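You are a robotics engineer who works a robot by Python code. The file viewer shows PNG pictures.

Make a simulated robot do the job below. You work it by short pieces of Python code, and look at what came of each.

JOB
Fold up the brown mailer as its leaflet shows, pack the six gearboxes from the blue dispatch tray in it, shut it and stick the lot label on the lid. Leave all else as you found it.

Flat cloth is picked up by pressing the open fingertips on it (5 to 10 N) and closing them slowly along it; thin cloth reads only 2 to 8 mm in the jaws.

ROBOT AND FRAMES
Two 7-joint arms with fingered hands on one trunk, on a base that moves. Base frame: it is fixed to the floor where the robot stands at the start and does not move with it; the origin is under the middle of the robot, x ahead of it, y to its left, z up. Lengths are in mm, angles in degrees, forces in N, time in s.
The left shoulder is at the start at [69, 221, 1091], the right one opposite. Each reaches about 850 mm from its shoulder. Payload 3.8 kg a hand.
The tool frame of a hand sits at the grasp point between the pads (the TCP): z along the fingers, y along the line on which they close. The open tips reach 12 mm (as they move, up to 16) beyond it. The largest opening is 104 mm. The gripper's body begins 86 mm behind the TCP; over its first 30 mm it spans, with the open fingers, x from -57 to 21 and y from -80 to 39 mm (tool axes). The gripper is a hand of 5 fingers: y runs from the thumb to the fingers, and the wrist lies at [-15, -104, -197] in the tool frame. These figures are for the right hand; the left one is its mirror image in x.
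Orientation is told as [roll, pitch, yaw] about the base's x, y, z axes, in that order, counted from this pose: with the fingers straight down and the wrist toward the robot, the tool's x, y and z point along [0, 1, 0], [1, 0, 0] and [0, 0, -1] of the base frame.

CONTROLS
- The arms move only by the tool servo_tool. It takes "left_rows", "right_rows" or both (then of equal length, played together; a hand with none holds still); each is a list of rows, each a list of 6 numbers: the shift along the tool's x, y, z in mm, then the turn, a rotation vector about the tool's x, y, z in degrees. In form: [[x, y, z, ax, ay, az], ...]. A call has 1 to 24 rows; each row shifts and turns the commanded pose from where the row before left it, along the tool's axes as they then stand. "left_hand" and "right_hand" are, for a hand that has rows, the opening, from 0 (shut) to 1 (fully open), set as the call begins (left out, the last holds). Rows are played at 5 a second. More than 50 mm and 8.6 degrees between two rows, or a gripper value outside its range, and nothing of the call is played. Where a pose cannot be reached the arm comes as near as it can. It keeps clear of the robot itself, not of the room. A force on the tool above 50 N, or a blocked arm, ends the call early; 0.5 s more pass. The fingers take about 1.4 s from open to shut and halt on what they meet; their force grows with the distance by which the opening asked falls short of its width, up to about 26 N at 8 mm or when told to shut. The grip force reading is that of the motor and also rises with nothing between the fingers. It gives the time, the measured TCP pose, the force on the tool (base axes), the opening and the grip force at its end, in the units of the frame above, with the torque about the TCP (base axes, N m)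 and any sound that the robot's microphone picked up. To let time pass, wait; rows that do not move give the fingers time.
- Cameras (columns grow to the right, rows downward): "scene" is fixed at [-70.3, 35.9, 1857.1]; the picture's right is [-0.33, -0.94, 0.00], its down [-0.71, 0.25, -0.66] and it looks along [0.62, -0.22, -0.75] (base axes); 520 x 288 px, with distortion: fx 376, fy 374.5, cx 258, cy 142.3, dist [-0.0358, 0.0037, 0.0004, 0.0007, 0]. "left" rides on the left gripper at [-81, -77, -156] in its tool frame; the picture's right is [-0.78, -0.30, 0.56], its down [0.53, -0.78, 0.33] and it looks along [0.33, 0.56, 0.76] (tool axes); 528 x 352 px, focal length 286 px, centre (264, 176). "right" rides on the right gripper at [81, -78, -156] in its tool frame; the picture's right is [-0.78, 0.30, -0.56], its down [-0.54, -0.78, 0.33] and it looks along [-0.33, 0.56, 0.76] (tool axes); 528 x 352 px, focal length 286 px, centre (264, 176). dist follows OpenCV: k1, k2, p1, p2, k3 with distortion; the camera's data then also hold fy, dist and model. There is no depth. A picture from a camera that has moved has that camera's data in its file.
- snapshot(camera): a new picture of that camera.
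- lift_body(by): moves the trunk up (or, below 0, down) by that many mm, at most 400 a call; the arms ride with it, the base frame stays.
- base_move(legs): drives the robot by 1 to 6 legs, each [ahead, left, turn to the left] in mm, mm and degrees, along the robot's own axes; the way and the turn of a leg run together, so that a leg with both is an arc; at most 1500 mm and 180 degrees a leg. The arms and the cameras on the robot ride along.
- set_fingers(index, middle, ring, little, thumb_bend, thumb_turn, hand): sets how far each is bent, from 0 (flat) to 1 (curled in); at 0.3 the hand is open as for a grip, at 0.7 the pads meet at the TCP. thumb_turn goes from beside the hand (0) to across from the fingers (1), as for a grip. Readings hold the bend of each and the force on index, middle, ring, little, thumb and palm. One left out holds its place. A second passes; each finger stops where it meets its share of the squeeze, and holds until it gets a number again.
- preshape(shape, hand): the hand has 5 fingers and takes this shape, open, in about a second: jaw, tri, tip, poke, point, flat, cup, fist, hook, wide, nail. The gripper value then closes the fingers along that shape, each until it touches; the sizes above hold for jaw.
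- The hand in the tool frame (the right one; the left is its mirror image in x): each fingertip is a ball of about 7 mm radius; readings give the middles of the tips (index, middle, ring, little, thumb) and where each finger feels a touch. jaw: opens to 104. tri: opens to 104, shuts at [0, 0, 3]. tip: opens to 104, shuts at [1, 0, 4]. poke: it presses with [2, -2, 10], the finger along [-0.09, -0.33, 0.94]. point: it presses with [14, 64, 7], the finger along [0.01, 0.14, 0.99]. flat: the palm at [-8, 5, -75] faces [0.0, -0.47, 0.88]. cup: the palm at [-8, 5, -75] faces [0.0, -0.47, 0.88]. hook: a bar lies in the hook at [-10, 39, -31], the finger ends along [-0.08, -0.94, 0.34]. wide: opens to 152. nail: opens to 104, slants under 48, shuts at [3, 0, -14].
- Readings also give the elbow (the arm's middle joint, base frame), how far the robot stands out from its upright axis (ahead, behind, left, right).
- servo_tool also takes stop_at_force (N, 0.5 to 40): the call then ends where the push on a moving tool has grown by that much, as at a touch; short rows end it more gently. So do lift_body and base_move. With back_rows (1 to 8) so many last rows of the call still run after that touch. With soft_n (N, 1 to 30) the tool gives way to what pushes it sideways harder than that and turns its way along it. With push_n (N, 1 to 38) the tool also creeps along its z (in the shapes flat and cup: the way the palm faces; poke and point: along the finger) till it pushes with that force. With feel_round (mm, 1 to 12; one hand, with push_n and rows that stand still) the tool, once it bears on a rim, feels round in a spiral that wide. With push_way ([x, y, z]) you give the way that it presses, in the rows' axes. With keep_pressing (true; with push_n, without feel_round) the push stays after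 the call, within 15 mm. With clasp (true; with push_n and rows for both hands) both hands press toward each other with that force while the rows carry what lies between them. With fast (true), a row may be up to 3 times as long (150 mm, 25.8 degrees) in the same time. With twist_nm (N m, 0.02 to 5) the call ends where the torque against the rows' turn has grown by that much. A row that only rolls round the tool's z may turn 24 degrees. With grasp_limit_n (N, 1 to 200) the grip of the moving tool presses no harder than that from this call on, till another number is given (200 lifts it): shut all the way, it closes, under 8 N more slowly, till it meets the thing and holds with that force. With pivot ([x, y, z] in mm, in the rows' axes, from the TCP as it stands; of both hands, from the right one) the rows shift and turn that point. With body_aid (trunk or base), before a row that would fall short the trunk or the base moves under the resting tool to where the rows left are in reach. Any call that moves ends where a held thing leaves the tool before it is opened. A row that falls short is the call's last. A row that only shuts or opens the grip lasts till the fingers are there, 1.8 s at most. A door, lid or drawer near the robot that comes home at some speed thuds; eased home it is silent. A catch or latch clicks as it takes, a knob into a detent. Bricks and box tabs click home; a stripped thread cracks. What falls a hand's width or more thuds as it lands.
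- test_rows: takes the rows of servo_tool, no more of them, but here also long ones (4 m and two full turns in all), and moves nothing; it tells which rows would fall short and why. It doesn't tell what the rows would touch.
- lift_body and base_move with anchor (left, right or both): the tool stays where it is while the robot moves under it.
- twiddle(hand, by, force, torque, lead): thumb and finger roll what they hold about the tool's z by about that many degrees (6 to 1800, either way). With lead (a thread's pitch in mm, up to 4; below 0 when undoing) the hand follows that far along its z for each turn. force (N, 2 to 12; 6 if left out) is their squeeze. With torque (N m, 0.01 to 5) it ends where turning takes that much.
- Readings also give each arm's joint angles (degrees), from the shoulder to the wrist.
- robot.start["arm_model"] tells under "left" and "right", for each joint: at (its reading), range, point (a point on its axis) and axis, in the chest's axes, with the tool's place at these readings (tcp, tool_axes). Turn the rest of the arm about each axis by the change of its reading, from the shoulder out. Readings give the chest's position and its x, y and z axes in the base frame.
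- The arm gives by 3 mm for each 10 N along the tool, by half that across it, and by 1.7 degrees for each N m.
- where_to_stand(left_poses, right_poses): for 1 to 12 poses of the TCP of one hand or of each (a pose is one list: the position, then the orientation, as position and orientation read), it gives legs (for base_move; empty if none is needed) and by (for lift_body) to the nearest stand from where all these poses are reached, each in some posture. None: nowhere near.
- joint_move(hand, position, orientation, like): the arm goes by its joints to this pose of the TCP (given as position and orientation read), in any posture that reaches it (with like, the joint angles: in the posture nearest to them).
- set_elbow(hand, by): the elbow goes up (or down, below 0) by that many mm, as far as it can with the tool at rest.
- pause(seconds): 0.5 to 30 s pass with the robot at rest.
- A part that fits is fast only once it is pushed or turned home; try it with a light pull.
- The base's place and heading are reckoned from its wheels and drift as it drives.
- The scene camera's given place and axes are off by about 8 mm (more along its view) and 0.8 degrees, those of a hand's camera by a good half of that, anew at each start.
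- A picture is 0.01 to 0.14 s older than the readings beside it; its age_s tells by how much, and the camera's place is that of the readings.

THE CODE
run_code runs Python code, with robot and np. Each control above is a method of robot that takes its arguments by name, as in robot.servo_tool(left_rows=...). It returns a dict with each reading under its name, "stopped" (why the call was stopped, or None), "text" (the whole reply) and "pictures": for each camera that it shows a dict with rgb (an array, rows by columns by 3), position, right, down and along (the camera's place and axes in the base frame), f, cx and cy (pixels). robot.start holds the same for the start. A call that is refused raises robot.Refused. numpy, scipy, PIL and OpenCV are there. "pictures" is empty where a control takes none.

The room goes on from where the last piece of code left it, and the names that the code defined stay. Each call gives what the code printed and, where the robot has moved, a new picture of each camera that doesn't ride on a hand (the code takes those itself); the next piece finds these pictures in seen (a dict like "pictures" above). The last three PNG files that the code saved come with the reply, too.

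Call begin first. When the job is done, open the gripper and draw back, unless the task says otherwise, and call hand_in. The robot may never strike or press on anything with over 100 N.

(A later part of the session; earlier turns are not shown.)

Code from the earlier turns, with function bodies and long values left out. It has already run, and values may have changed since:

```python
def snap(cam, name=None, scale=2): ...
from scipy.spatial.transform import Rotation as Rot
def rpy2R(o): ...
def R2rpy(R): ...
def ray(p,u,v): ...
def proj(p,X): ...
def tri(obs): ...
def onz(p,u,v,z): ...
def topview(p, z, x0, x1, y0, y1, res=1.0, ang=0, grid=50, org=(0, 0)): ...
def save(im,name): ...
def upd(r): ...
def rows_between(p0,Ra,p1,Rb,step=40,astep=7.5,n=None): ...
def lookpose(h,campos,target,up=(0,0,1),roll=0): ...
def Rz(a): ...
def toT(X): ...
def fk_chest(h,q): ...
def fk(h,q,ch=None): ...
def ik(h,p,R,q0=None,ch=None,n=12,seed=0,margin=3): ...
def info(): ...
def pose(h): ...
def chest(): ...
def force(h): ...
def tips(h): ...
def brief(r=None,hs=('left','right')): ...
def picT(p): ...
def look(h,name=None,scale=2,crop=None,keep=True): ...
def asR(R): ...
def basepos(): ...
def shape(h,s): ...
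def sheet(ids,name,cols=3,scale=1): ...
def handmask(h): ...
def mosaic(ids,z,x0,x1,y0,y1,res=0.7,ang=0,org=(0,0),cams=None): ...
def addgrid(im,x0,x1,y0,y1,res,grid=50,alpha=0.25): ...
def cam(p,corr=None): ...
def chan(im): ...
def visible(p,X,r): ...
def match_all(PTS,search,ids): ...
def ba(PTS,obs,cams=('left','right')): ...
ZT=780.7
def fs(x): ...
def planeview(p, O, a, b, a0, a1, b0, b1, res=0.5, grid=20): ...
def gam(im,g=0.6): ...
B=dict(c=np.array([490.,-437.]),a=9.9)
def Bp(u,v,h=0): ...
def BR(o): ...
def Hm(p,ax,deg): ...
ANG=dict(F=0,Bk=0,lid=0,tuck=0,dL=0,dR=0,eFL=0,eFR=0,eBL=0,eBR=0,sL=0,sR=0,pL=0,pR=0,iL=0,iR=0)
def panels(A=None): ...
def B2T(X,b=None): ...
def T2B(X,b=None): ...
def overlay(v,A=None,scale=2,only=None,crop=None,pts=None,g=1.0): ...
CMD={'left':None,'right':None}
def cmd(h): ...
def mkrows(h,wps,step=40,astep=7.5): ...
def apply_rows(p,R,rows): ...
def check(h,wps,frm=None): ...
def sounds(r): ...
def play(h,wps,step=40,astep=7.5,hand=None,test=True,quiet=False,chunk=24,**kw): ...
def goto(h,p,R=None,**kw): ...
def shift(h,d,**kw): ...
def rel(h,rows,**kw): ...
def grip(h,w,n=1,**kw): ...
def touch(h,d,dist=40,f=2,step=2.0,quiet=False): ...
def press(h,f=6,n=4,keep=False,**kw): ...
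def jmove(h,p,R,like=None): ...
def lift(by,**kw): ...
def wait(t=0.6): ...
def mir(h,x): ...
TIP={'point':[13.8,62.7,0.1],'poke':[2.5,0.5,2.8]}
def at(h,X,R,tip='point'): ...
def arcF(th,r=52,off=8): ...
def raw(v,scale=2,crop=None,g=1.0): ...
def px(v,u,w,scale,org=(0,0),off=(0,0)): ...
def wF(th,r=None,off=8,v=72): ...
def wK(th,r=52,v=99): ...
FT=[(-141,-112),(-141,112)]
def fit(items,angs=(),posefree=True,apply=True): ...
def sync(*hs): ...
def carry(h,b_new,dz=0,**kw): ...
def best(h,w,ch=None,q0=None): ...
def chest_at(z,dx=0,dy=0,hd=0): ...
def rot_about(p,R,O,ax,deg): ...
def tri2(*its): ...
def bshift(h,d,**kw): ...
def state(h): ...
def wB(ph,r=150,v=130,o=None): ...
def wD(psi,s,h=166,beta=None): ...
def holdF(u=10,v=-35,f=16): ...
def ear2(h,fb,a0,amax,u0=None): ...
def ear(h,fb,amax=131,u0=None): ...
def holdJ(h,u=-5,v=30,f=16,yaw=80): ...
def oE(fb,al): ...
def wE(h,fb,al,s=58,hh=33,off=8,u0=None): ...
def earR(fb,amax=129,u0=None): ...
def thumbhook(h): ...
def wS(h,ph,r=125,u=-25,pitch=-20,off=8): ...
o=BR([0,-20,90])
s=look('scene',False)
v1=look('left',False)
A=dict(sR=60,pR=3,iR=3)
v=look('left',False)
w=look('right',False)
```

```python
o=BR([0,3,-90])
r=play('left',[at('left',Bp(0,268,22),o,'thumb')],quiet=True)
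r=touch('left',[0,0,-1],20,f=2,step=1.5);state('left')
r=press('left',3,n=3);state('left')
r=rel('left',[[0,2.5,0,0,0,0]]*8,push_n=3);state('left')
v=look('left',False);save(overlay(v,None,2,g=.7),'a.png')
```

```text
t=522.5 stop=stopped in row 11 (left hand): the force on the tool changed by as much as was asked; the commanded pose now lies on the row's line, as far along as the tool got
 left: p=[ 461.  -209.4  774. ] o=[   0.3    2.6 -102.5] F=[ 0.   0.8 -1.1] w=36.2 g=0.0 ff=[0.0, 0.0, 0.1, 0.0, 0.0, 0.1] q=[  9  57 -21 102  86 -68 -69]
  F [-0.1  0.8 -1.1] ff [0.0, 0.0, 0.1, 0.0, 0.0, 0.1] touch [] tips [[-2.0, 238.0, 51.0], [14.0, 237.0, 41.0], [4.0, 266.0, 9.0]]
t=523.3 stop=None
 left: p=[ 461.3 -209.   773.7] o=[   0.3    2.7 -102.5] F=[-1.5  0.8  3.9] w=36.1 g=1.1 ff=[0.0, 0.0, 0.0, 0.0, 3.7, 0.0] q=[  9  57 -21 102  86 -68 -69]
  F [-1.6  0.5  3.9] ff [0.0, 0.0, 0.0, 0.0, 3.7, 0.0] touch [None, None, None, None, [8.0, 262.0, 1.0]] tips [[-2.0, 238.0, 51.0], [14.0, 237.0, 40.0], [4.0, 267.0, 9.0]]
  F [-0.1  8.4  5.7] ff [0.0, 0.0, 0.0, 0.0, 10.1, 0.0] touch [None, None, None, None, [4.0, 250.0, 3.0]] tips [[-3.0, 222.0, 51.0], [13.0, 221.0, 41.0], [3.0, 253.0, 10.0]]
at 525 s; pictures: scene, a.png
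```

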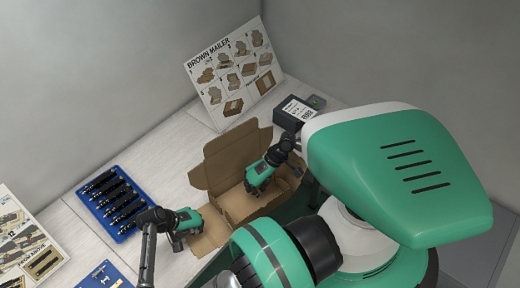

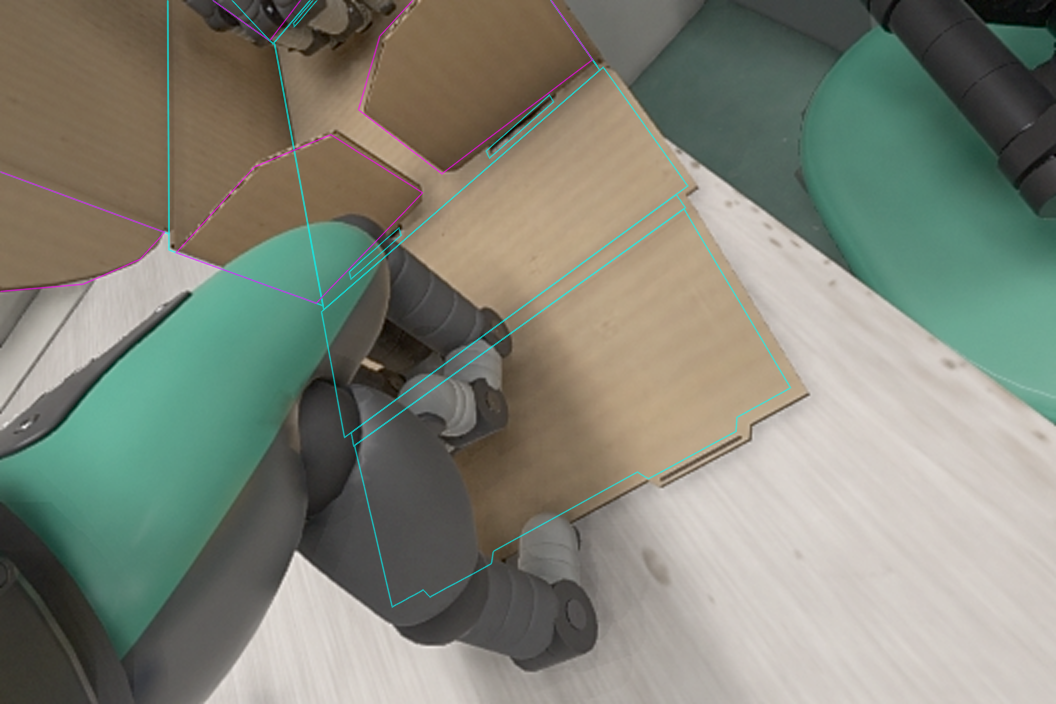

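```python
t0=T2B(tips('left'))[4];CMD['left']=None
def tipmove(h,X,o,**kw): return play(h,[at(h,Bp(*X),o,'thumb')],quiet=True,test=False,**kw)
# rows are relative to the commanded pose, so use relative steps
p,R=pose('left');tp=p+R@mir('left',TIP['thumb'])
for dz,dp in ((3,-3),(3,-4),(4,-4),(5,-4)):
    p,R=cmd('left');Rn=R@Rot.from_euler('x',dp,degrees=True).as_matrix();t=mir('left',TIP['thumb']);tp=p+R@t+[0,0,dz]
    r=play('left',[(tp-Rn@t,Rn)],quiet=True,test=False);state('left')
v=look('left',False);save(overlay(v,None,2,g=.7),'a.png');brief()
```

```text
F [ 0.5  7.1 -0.4] ff [0.1, 0.0, 0.0, 0.0, 7.8, 0.1] touch [None, None, None, None, [7.0, 251.0, 2.0]] tips [[-3.0, 225.0, 54.0], [13.0, 223.0, 44.0], [3.0, 255.0, 9.0]]
  F [ 1.1  8.6 -0.7] ff [0.0, 0.1, 0.0, 0.1, 8.6, 0.0] touch [None, None, None, None, [6.0, 249.0, 5.0]] tips [[-4.0, 227.0, 58.0], [13.0, 225.0, 48.0], [3.0, 254.0, 12.0]]
  F [0.9 9.9 0.9] ff [0.0, 0.1, 0.0, 0.1, 9.5, 0.0] touch [None, None, None, None, [7.0, 250.0, 7.0]] tips [[-2.0, 233.0, 64.0], [14.0, 230.0, 54.0], [4.0, 256.0, 15.0]]
  F [1.6 8.  0.6] ff [0.1, 0.0, 0.1, 0.0, 7.8, 0.0] touch [None, None, None, None, [6.0, 249.0, 12.0]] tips [[-4.0, 235.0, 69.0], [13.0, 231.0, 60.0], [3.0, 255.0, 20.0]]
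t=528.0 stop=None
 left: p=[ 456.1 -225.6  794.8] o=[   0.4  -11.9 -102.4] F=[3.3 7.5 0.6] w=39.3 g=3.4 ff=[0.1, 0.0, 0.1, 0.0, 7.8, 0.0] q=[  4  55 -13  99 101 -68 -80]
 right: p=[ 396.1 -468.7  794.3] o=[-0.2 -0.5 67.4] F=[-1.6 -2.1 18.8] w=0.0 g=7.9 ff=[0.0, 0.0, 0.0, 0.0, 19.5, 0.0] q=[ 30  23 -43  98  60 -74 -46]
at 528 s; pictures: scene, a.png
```

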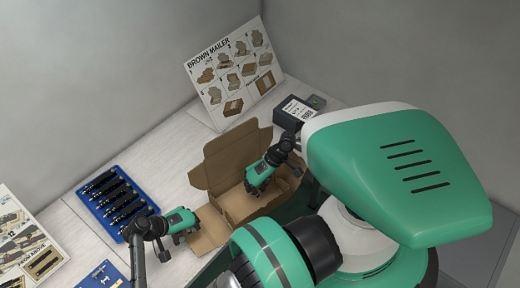

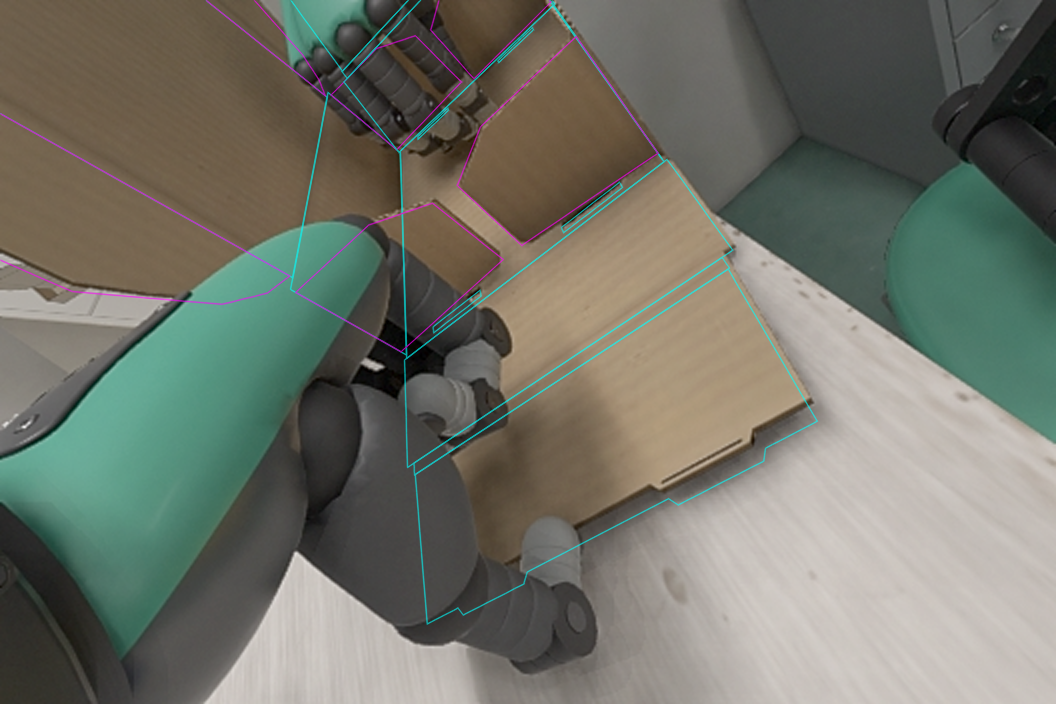

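```python
print(T2B(cmd('left')[0]+cmd('left')[1]@mir('left',TIP['thumb'])))
for ph,pt in ((10,-14),(16,-16),(22,-18),(28,-20),(34,-20),(40,-20),(46,-20)):
    t=np.radians(ph);re=132-ph*0.04
    r=tipmove('left',(2,115+re*np.cos(t)+5.5,re*np.sin(t)+5),BR([0,pt,-90]));state('left')
v=look('left',False);save(overlay(v,dict(sL=38,pL=8,iL=8),2,g=.7),'a.png')
```

```text
[  2.7 251.4  24. ]
  F [1.1 9.2 0.8] ff [0.0, 0.0, 0.0, 0.0, 9.4, 0.1] touch [None, None, None, None, [8.0, 249.0, 16.0]] tips [[-3.0, 236.0, 74.0], [14.0, 232.0, 64.0], [3.0, 255.0, 23.0]]
  F [1.3 7.2 2.6] ff [0.0, 0.1, 0.0, 0.0, 7.7, 0.0] touch [None, None, None, None, [7.0, 243.0, 30.0]] tips [[-3.0, 234.0, 88.0], [14.0, 229.0, 79.0], [3.0, 249.0, 38.0]]
  F [-0.1  4.5  1.9] ff [0.0, 0.0, 0.0, 0.1, 5.0, 0.0] touch [None, None, None, None, [8.0, 237.0, 45.0]] tips [[-2.0, 231.0, 103.0], [14.0, 226.0, 93.0], [5.0, 244.0, 53.0]]
  F [-0.5  0.5 -0.2] ff [0.1, 0.0, 0.0, 0.0, 0.0, 0.0] touch [] tips [[-4.0, 223.0, 114.0], [12.0, 219.0, 105.0], [3.0, 234.0, 64.0]]
  F [-1.6  0.3 -0.8] ff [0.0, 0.0, 0.0, 0.0, 0.1, 0.0] touch [] tips [[-3.0, 216.0, 126.0], [13.0, 211.0, 117.0], [4.0, 227.0, 76.0]]
  F [-0.6 -0.1 -0.1] ff [0.0, 0.1, 0.0, 0.1, 0.0, 0.0] touch [] tips [[-4.0, 208.0, 137.0], [13.0, 203.0, 128.0], [3.0, 219.0, 87.0]]
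  F [-0.4  0.1 -0.6] ff [0.0, 0.0, 0.1, 0.0, 0.0, 0.0] touch [] tips [[-4.0, 199.0, 147.0], [13.0, 194.0, 138.0], [3.0, 209.0, 97.0]]
at 533 s; pictures: scene, a.png
```

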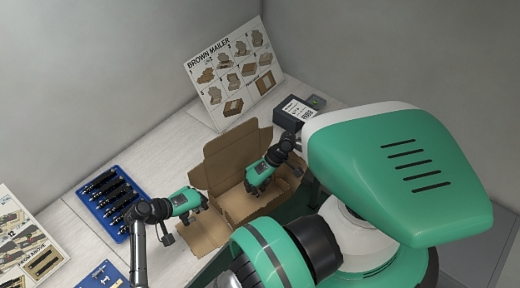

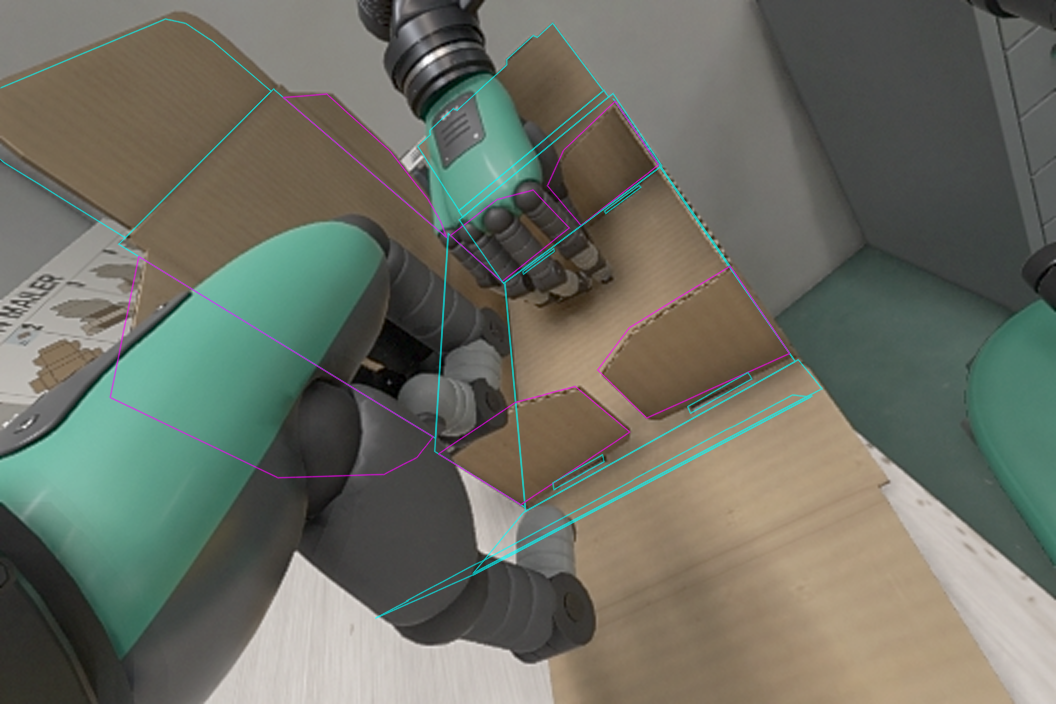

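```python
r=play('left',[at('left',Bp(2,275,90),BR([0,-5,-90]),'thumb'),at('left',Bp(2,275,35),BR([0,0,-90]),'thumb')],quiet=True)
v=look('left',False);w=look('right',False);save(overlay(v,None,2,g=.7),'a.png');save(overlay(w,None,2,g=.7),'b.png')
```

```text
at 534 s; pictures: scene, a.png, b.png
```

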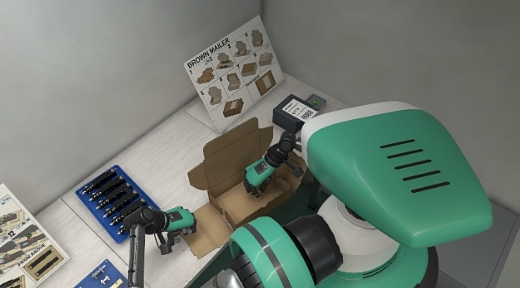

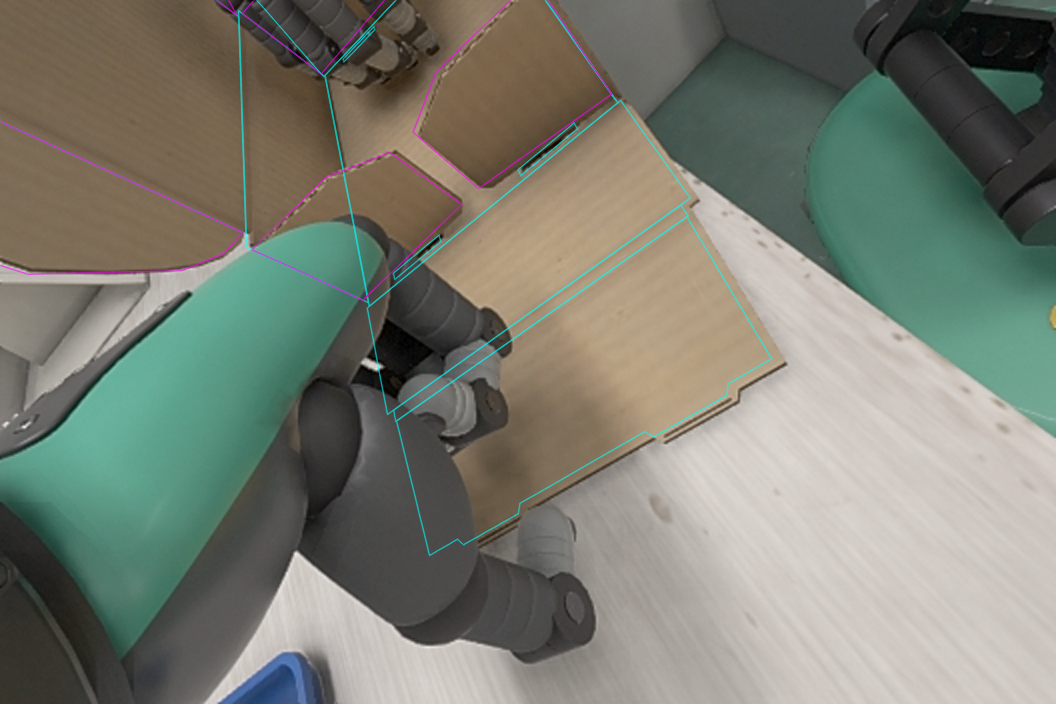

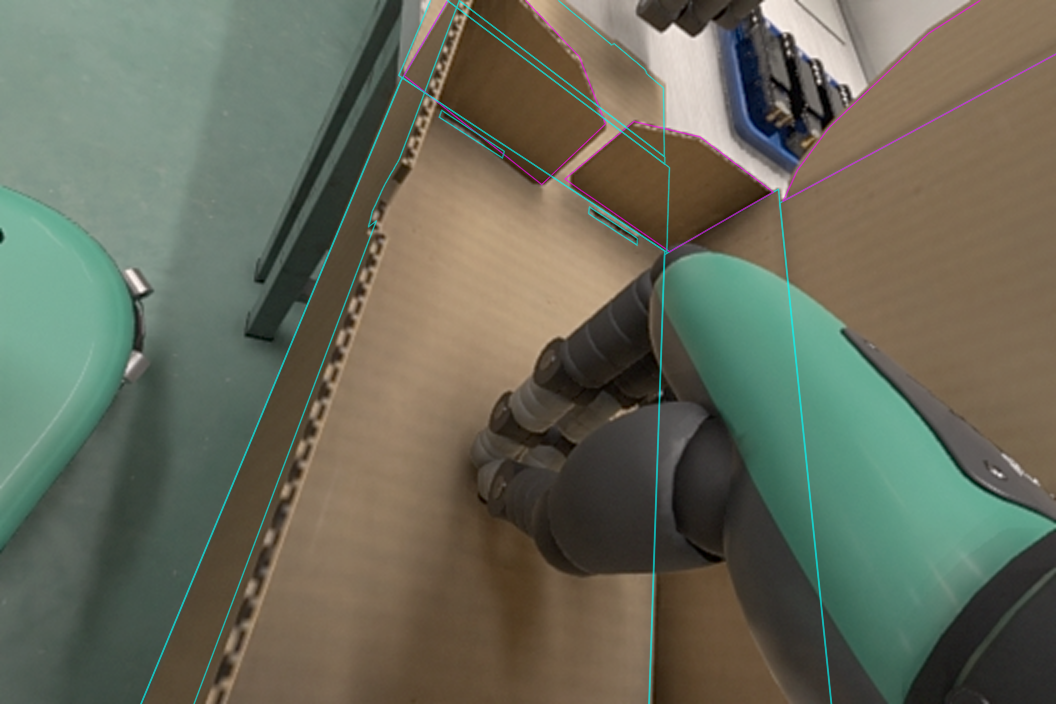

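```python
r=play('left',[at('left',Bp(2,260,130),BR([0,0,-90]),'thumb')],quiet=True)
shape('left','poke');wait()
r=press('right',2.5,n=6,keep=True)
o=BR([0,0,-80])
r=play('left',[at('left',Bp(-48,75,120),o,'poke'),at('left',Bp(-48,75,42),o,'poke')],step=25,quiet=True)
piv=Bp(-3,-35,0)
w0=at('left',Bp(-68,75,42),o,'poke')
r=play('left',[w0],quiet=True,stop_at_force=3);state('left')
for a in (4,8,12,14):
    r=play('left',[rot_about(*w0,piv,[0,0,1],a)],quiet=True,test=False,stop_at_force=5);state('left')
r=bshift('left',[14,3,0],quiet=True);r=shift('left',[0,0,85],quiet=True)
v=look('left',False);w=look('right',False);s=look('scene',False)
B_old=dict(B);B['a']=B['a']+12;B['c']=(piv+Rz(12)@(np.r_[B_old['c'],ZT]-piv))[:2]
save(overlay(v,None,2,g=.7),'a.png');save(overlay(w,None,2,g=.7),'b.png');save(overlay(s,None,scale=4,crop=(100,70,340,268)),'c.png')
```

```text
t=538.6 stop=None
 right: p=[ 395.7 -469.2  794.5] o=[ 0.1 -0.4 67.3] F=[1.  0.3 2.6] w=0.0 g=8.3 ff=[0.0, 0.0, 0.0, 0.0, 0.1, 0.1] q=[ 30  23 -43  98  60 -74 -45]
  F [0.8 0.1 0.6] ff [0.0, 0.0, 0.0, 0.1, 1.0, 0.1] touch [None, None, None, None, [-78.0, 92.0, 66.0]] tips [[-69.0, 72.0, 42.0], [-58.0, 79.0, 91.0], [-72.0, 75.0, 86.0]]
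  F [-0.1 -0.2  1.9] ff [0.3, 0.0, 0.1, 0.0, 1.3, 0.0] touch [None, None, None, None, [-87.0, 87.0, 65.0]] tips [[-77.0, 66.0, 42.0], [-66.0, 74.0, 91.0], [-82.0, 69.0, 86.0]]
  F [ 1.3  0.2 -0.3] ff [0.6, 0.1, 0.0, 0.0, 0.0, 0.0] touch [[-91.0, 61.0, 40.0], None, None, None, None] tips [[-85.0, 62.0, 42.0], [-73.0, 68.0, 91.0], [-87.0, 63.0, 85.0]]
  F [0.1 0.9 0.9] ff [0.0, 0.0, 0.0, 0.1, 1.1, 0.0] touch [None, None, None, None, [-102.0, 74.0, 65.0]] tips [[-88.0, 53.0, 40.0], [-81.0, 64.0, 90.0], [-94.0, 58.0, 85.0]]
  F [0.5 1.  1.5] ff [0.6, 0.0, 0.0, 0.1, 0.3, 0.0] touch [[-98.0, 51.0, 38.0], None, None, None, [-107.0, 71.0, 63.0]] tips [[-92.0, 51.0, 39.0], [-83.0, 62.0, 89.0], [-97.0, 54.0, 84.0]]
at 548 s; pictures: scene, a.png, b.png, c.png
```

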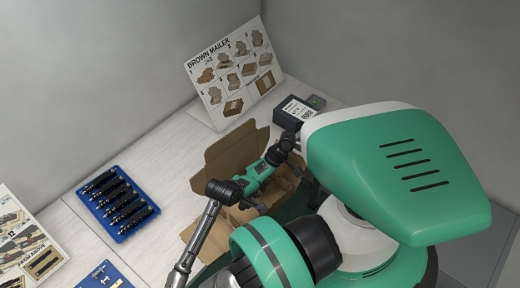

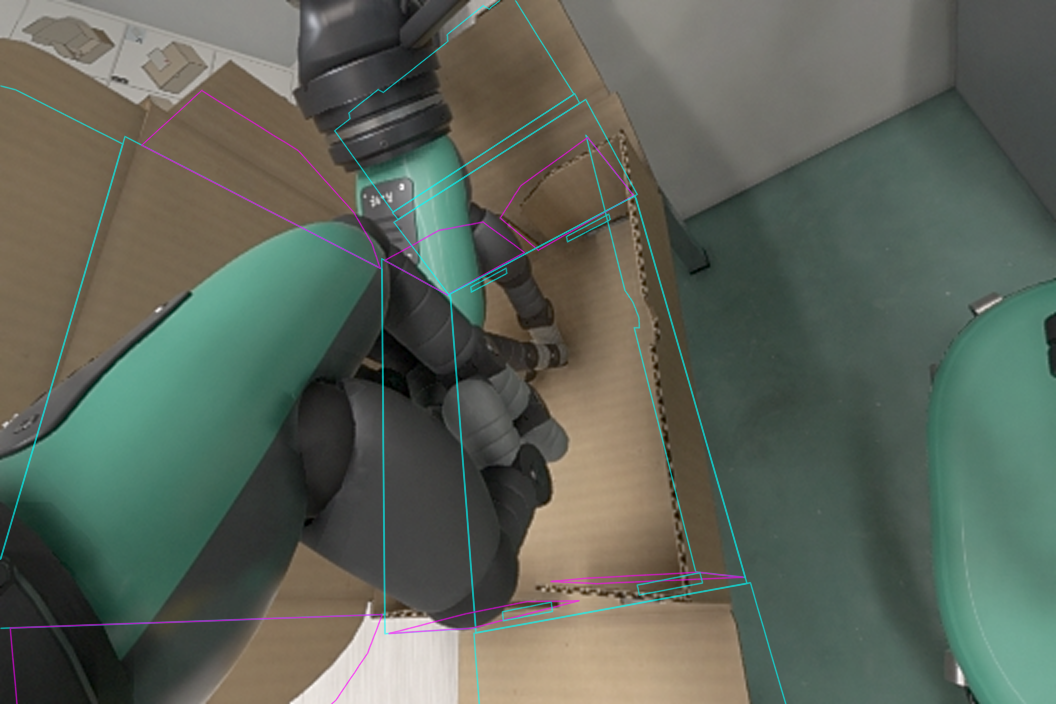

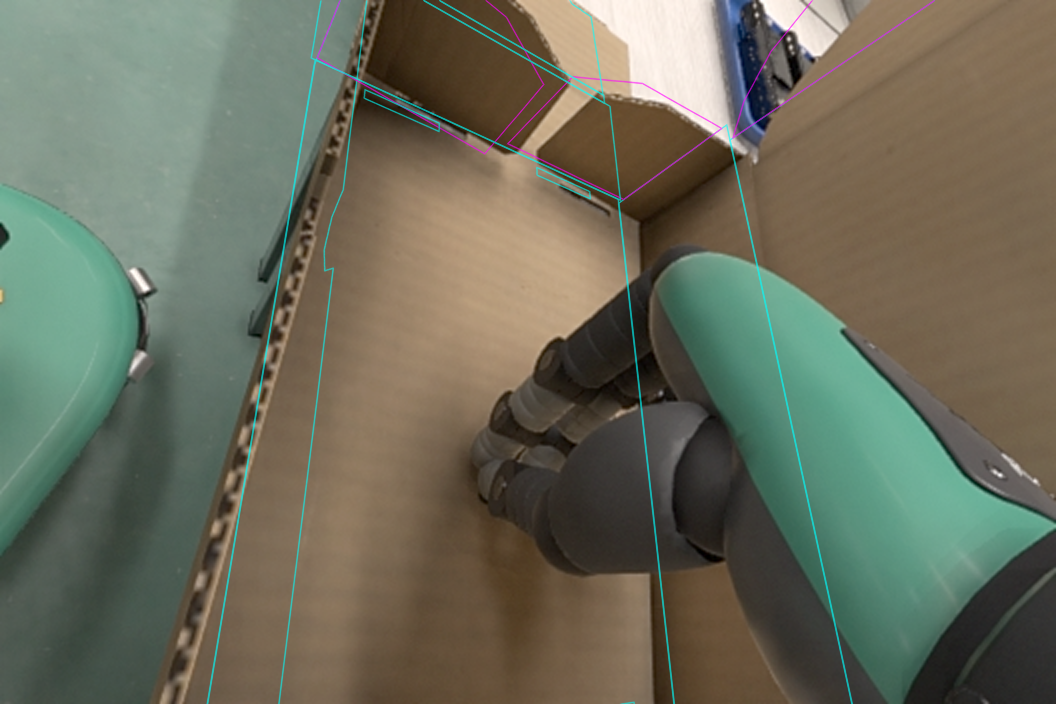

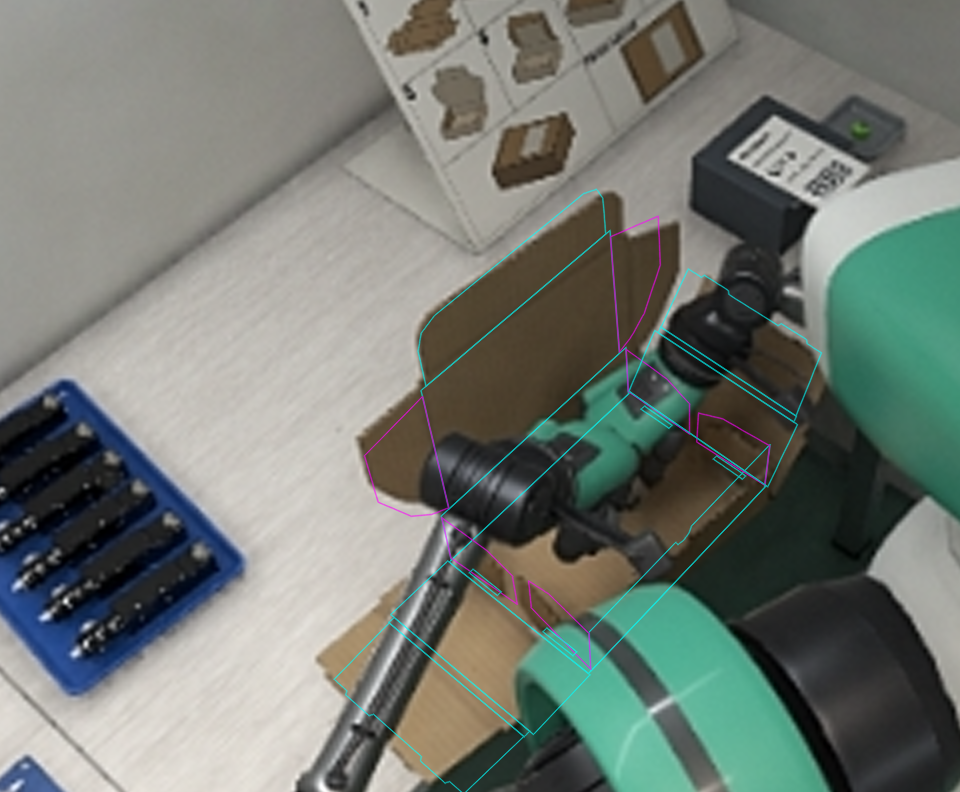

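```python
r=press('right',18,n=6,keep=True)
r=play('left',[(Bp(-10,200,135),BR([0,0,-85])),(Bp(-20,265,115),BR([0,0,-85]))],quiet=True)
thumbhook('left')
B['a']=-6.5;B['c']=np.array([400.,-440.])
v=look('left',False);w=look('right',False)
save(overlay(v,None,2,g=.7),'a.png');save(overlay(w,None,2,g=.7),'b.png')
```

```text
t=549.9 stop=None
 right: p=[ 393.9 -468.   795.4] o=[-0.1 -0.5 67.4] F=[-2.9 -2.  19.4] w=0.0 g=7.7 ff=[12.2, 0.0, 0.1, 0.0, 19.1, 0.0] q=[ 30  23 -43  98  60 -74 -46]
[[-4.9, -10.0, -45.0], [9.4, -4.5, -46.3], [25.2, -7.5, -56.1], [36.1, -8.0, -61.6], [-1.3, -30.5, -14.2]]
at 557 s; pictures: scene, a.png, b.png
```

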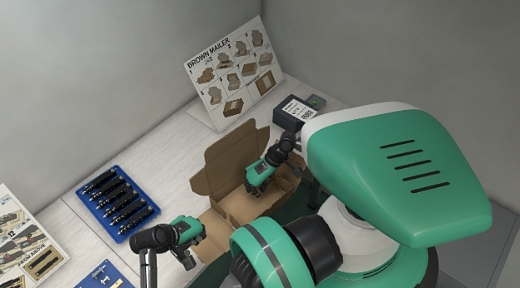

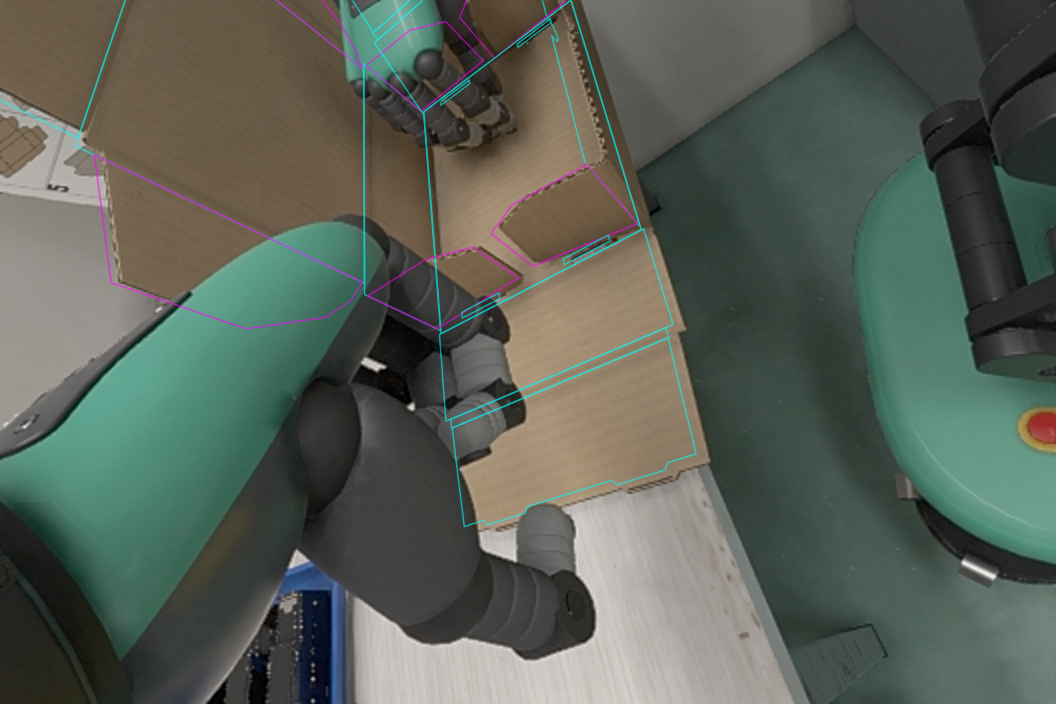

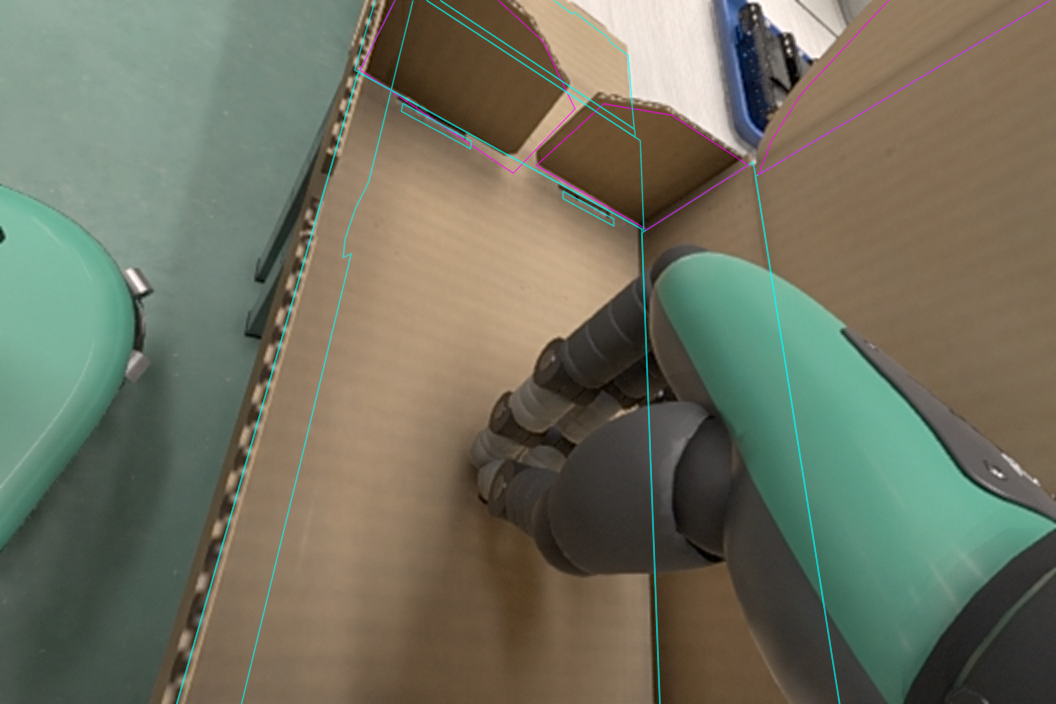

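```python
ANG['F']=85
fit([(px(v,709,463,2),'iL',(-70.5,248)),(px(v,686,330,2),'sL',(-78,180)),(px(v,600,130,2),'F',FT),(px(v,604,160,2),'F',(-141,112.5)),(px(w,586,200,2),'base',(41,109)),(px(w,641,221,2),'base',(76.5,112.5)),(px(w,652,650,2),'base',[(76.5,-100),(76.5,100)]),(px(w,240,470,2),'F',FT),(px(w,753,160,2),'Bk',(141.5,112.5))],['F','Bk'])
r=play('left',[(Bp(-20,200,150),BR([0,0,-95]))],quiet=True)
shape('left','poke');wait()
r=press('right',3.2,n=6,keep=True)
o=BR([0,0,-100])
r=play('left',[at('left',Bp(-48,78,120),o,'poke'),at('left',Bp(-48,78,41),o,'poke')],step=25,quiet=True)
piv=np.r_[pose('right')[0][:2],ZT]
w0=at('left',Bp(-71,78,41),o,'poke')
r=play('left',[w0],quiet=True,stop_at_force=3);state('left')
for a in (3,6,9):
    r=play('left',[rot_about(*w0,piv,[0,0,1],a)],quiet=True,test=False,stop_at_force=5);state('left')
r=bshift('left',[16,3,0],quiet=True);r=shift('left',[0,0,85],quiet=True)
r=press('right',18,n=6,keep=True)
B_old=dict(B);B['a']=B['a']+8;B['c']=(piv+Rz(8)@(np.r_[B_old['c'],ZT]-piv))[:2]
r=play('left',[(Bp(-10,200,135),BR([0,0,-85])),(Bp(-20,265,115),BR([0,0,-85]))],quiet=True)
thumbhook('left')
v=look('left',False);w=look('right',False)
save(overlay(v,None,2,g=.7),'a.png');save(overlay(w,None,2,g=.7),'b.png')
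```

```text
fit {'c': array([ 397.7, -434. ]), 'a': -6.2604176649126} {'F': 84.9, 'Bk': 79.5} res [1.  2.  1.8 0.5 1.6 2.4 0.1 0.2 1.7]
t=562.0 stop=None
 right: p=[ 393.5 -468.5  795.6] o=[ 0.1 -0.4 67.4] F=[0.7 0.6 2.7] w=0.0 g=7.8 ff=[0.0, 0.0, 0.1, 0.0, 0.0, 0.0] q=[ 30  23 -43  98  60 -74 -46]
  F [ 0.1 -0.5 -0.3] ff [0.6, 0.0, 0.1, 0.0, 0.1, 0.0] touch [[-80.0, 66.0, 64.0], None, None, None, None] tips [[-72.0, 74.0, 40.0], [-60.0, 76.0, 90.0], [-75.0, 78.0, 84.0]]
  F [0.9 0.9 1.1] ff [1.2, 0.0, 0.1, 0.0, 0.0, 0.0] touch [[-86.0, 62.0, 59.0], None, None, None, None] tips [[-79.0, 68.0, 39.0], [-67.0, 73.0, 90.0], [-82.0, 76.0, 84.0]]
  F [-0.3  0.1  0. ] ff [0.5, 0.1, 0.1, 0.0, 0.0, 0.1] touch [[-91.0, 63.0, 38.0], None, None, None, None] tips [[-85.0, 64.0, 39.0], [-73.0, 70.0, 91.0], [-88.0, 70.0, 85.0]]
  F [ 1.8 -0.5  0.1] ff [1.1, 0.0, 0.1, 0.1, 0.0, 0.2] touch [[-96.0, 64.0, 39.0], None, None, None, None] tips [[-91.0, 66.0, 40.0], [-78.0, 67.0, 89.0], [-93.0, 68.0, 83.0]]
t=572.9 stop=None
 right: p=[ 394.3 -467.4  793.6] o=[ 0.  -0.5 67.4] F=[-3.4 -2.4 17. ] w=0.0 g=7.8 ff=[0.1, 0.1, 0.0, 0.1, 18.7, 0.0] q=[ 30  23 -43  98  60 -73 -46]
[[-4.9, -8.8, -45.9], [8.9, -3.4, -47.2], [25.7, -7.0, -55.2], [35.9, -8.4, -60.9], [-0.6, -32.5, -14.1]]
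at 581 s; pictures: scene, a.png, b.png
```

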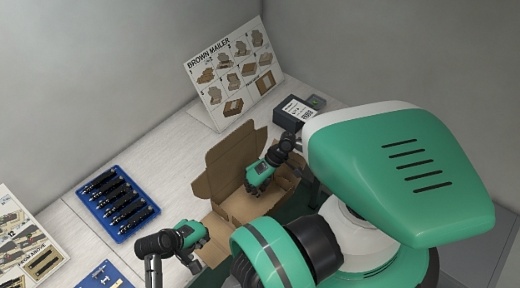

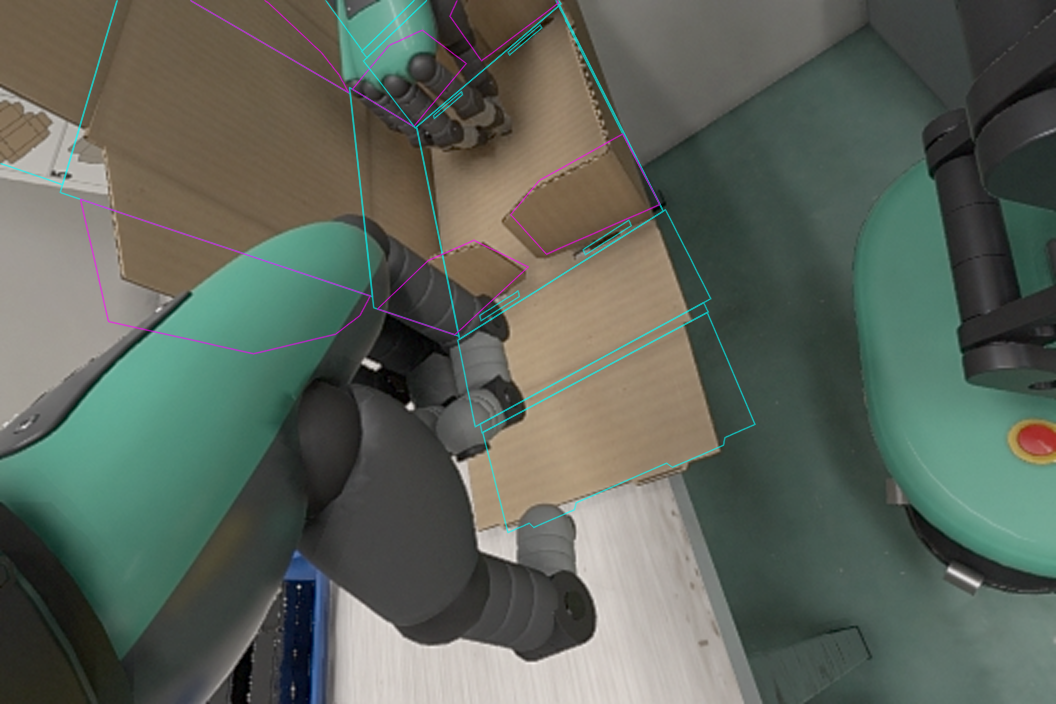

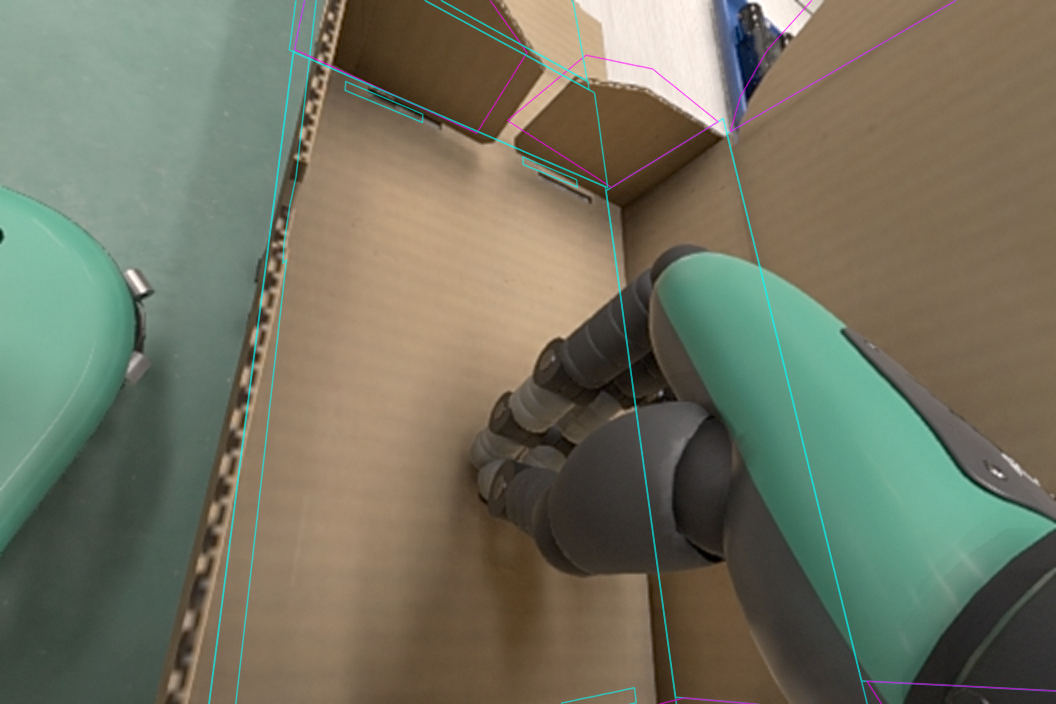

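```python
B['a']=-2.5;ANG.update(Bk=86,F=84)
fit([(px(v,720,451,2),'iL',(-70.5,248)),(px(v,692,320,2),'sL',(-78,180)),(px(v,600,110,2),'F',FT),(px(v,611,141,2),'F',(-141,112.5)),(px(v,598,241,2),'base',(-41,109)),(px(w,565,186,2),'base',(41,109)),(px(w,622,207,2),'base',(76.5,112.5)),(px(w,650,650,2),'base',[(76.5,-100),(76.5,100)]),(px(w,240,420,2),'F',FT),(px(w,732,140,2),'Bk',(141.5,112.5)),(px(v,85,130,2),'lid',(291,104)),(px(v,504,221,2),'eFL',(-123,185)),(px(w,483,142,2),'eFL',(-80,185)),(px(w,516,142,2),'eBL',(80,185)),(px(w,584,79,2),'eBL',(123,185))],['F','Bk','lid','eFL','eBL'])
print([T2B(onz(cam(v),a/2,b/2,ZT)) for a,b in((672,480),(743,700))],[onz(cam(v),a/2,b/2,ZT) for a,b in((672,480),(743,700))])
save(overlay(v,None,2,g=.7),'a.png');save(overlay(w,None,2,g=.7),'b.png')
```

```text
fit {'c': array([ 390.7, -435.8]), 'a': -2.8318429324099554} {'F': 85.9, 'Bk': 83.0, 'lid': 7.3, 'eFL': 97.1, 'eBL': 94.9} res [2.6 2.  1.5 2.6 1.6 1.6 2.5 0.  0.8 2.4 1.5 1.4 2.4 1.6 1.1]
[array([-43.9, 256.1,   0. ]), array([-46.2, 346.1,   0. ])] [array([ 359.5, -177.9,  780.7]), array([361.6, -87.8, 780.7])]
at 581 s; pictures: a.png, b.png
```

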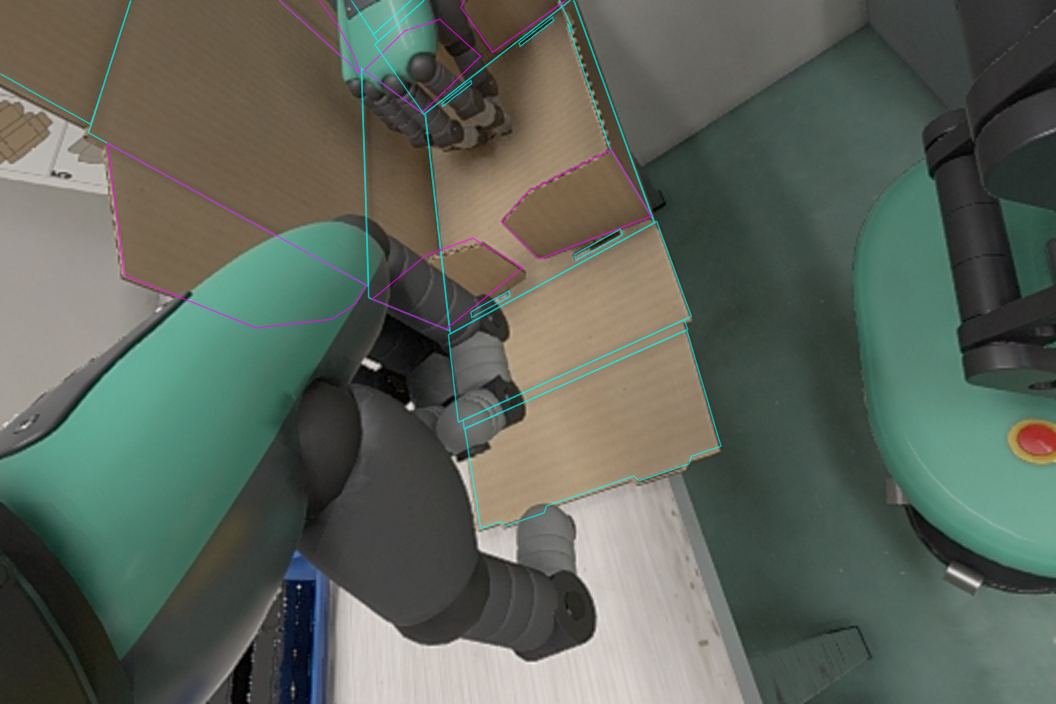

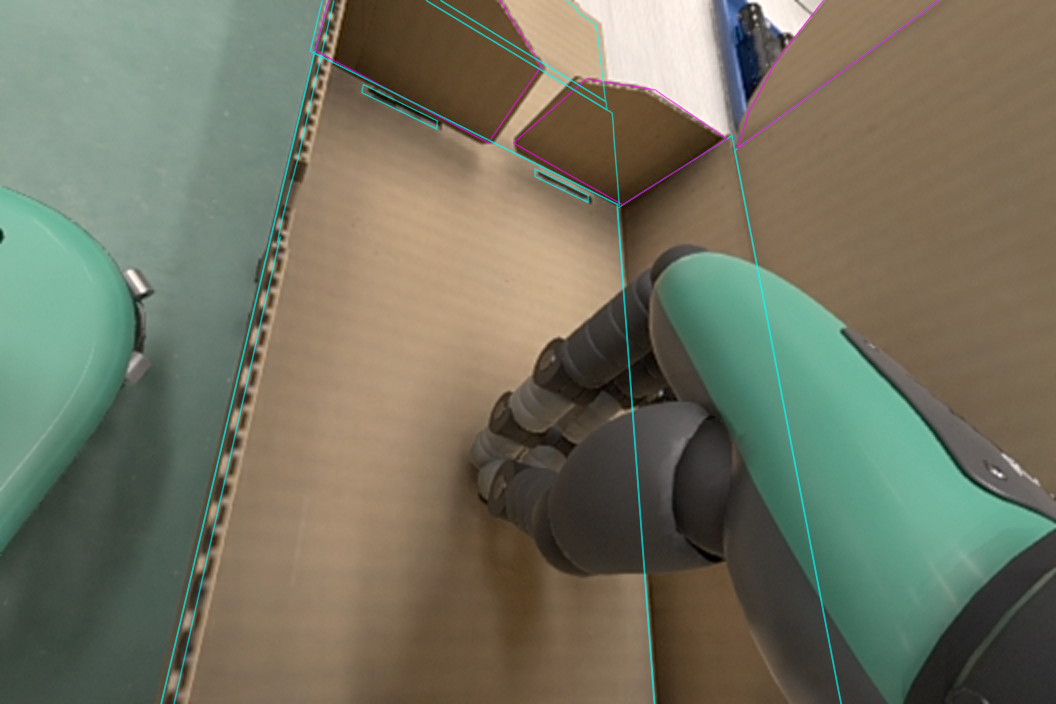

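```python
o=BR([0,-20,-88])
pre=[at('left',Bp(-63,280,60),o,'thumb'),at('left',Bp(-63,276,-12),o,'thumb'),at('left',Bp(-63,243,-12),o,'thumb')]
print(check('left',pre+[wS('left',t,u=-63) for t in range(0,106,10)]))
r=play('left',pre[:1],quiet=True)
r=play('left',pre[1:],step=12,stop_at_force=3,quiet=True);state('left')
if not r['stopped']:
  for phs,u in (([0,6,12],-63),([20,30,40],-63),([50,60,70],-63),([80,88,96],-63),([100,104],-63)):
    r=play('left',[wS('left',t,u=u,r=127 if t<25 else 123) for t in phs],quiet=True,test=False,stop_at_force=6);state('left')
    if r['stopped']:break
v=look('left',False);w=look('right',False);A=dict(sL=90,pL=15,iL=12)
save(np.hstack([overlay(v,A,1.5,g=.7),overlay(w,A,1.5,g=.7)]),'a.png');brief()
```

```text
(True, 'every row is in reach\nleft fingertips at the last pose, as now bent (base frame): [[460.0, -120.0, 944.0], [475.0, -118.0, 946.0], [486.0, -105.0, 952.0], [494.0, -97.0, 958.0], [458.0, -110.0, 905.0]]')
  F [0.3 0.3 0.8] ff [0.0, 0.0, 0.0, 0.0, 0.0, 0.0] touch [] tips [[-68.0, 229.0, 37.0], [-53.0, 225.0, 27.0], [-63.0, 240.0, -14.0]]
  F [0.4 0.5 0. ] ff [0.0, 0.0, 0.0, 0.0, 0.6, 0.0] touch [None, None, None, None, [-66.0, 237.0, 23.0]] tips [[-70.0, 229.0, 67.0], [-55.0, 223.0, 58.0], [-65.0, 239.0, 17.0]]
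  F [-0.4 -0.1 -2.4] ff [0.0, 0.0, 0.1, 0.0, 1.1, 0.0] touch [None, None, None, None, [-63.0, 207.0, 76.0]] tips [[-68.0, 201.0, 123.0], [-53.0, 196.0, 114.0], [-63.0, 212.0, 73.0]]
  F [ 0.5  0.4 -0.7] ff [0.1, 0.0, 0.0, 0.1, 1.0, 0.1] touch [None, None, None, None, [-63.0, 155.0, 115.0]] tips [[-69.0, 152.0, 164.0], [-54.0, 147.0, 154.0], [-63.0, 163.0, 113.0]]
  F [0.8 1.  0.4] ff [0.0, 0.1, 0.0, 0.0, 0.8, 0.0] touch [None, None, None, None, [-61.0, 102.0, 117.0]] tips [[-70.0, 99.0, 174.0], [-55.0, 94.0, 164.0], [-65.0, 110.0, 123.0]]
  F [-0.3  2.7  0.2] ff [0.1, 0.1, 0.0, 0.1, 2.0, 0.0] touch [None, None, None, None, [-60.0, 84.0, 115.0]] tips [[-69.0, 82.0, 171.0], [-54.0, 76.0, 161.0], [-64.0, 92.0, 120.0]]
t=597.8 stop=None
 left: p=[ 330.6 -375.7  898.7] o=[ -0.2 -20.  -92.7] F=[-0.2  2.7  0.2] w=36.7 g=0.5 ff=[0.1, 0.1, 0.0, 0.1, 2.0, 0.0] q=[ -5  44 -13 136  73 -59 -38]
 right: p=[ 393.1 -468.6  793.9] o=[-0.1 -0.6 67.4] F=[-1.6 -2.  17.7] w=0.0 g=7.4 ff=[0.0, 0.0, 0.0, 0.0, 19.0, 0.0] q=[ 30  23 -43  98  60 -74 -46]
at 598 s; pictures: scene, a.png
```

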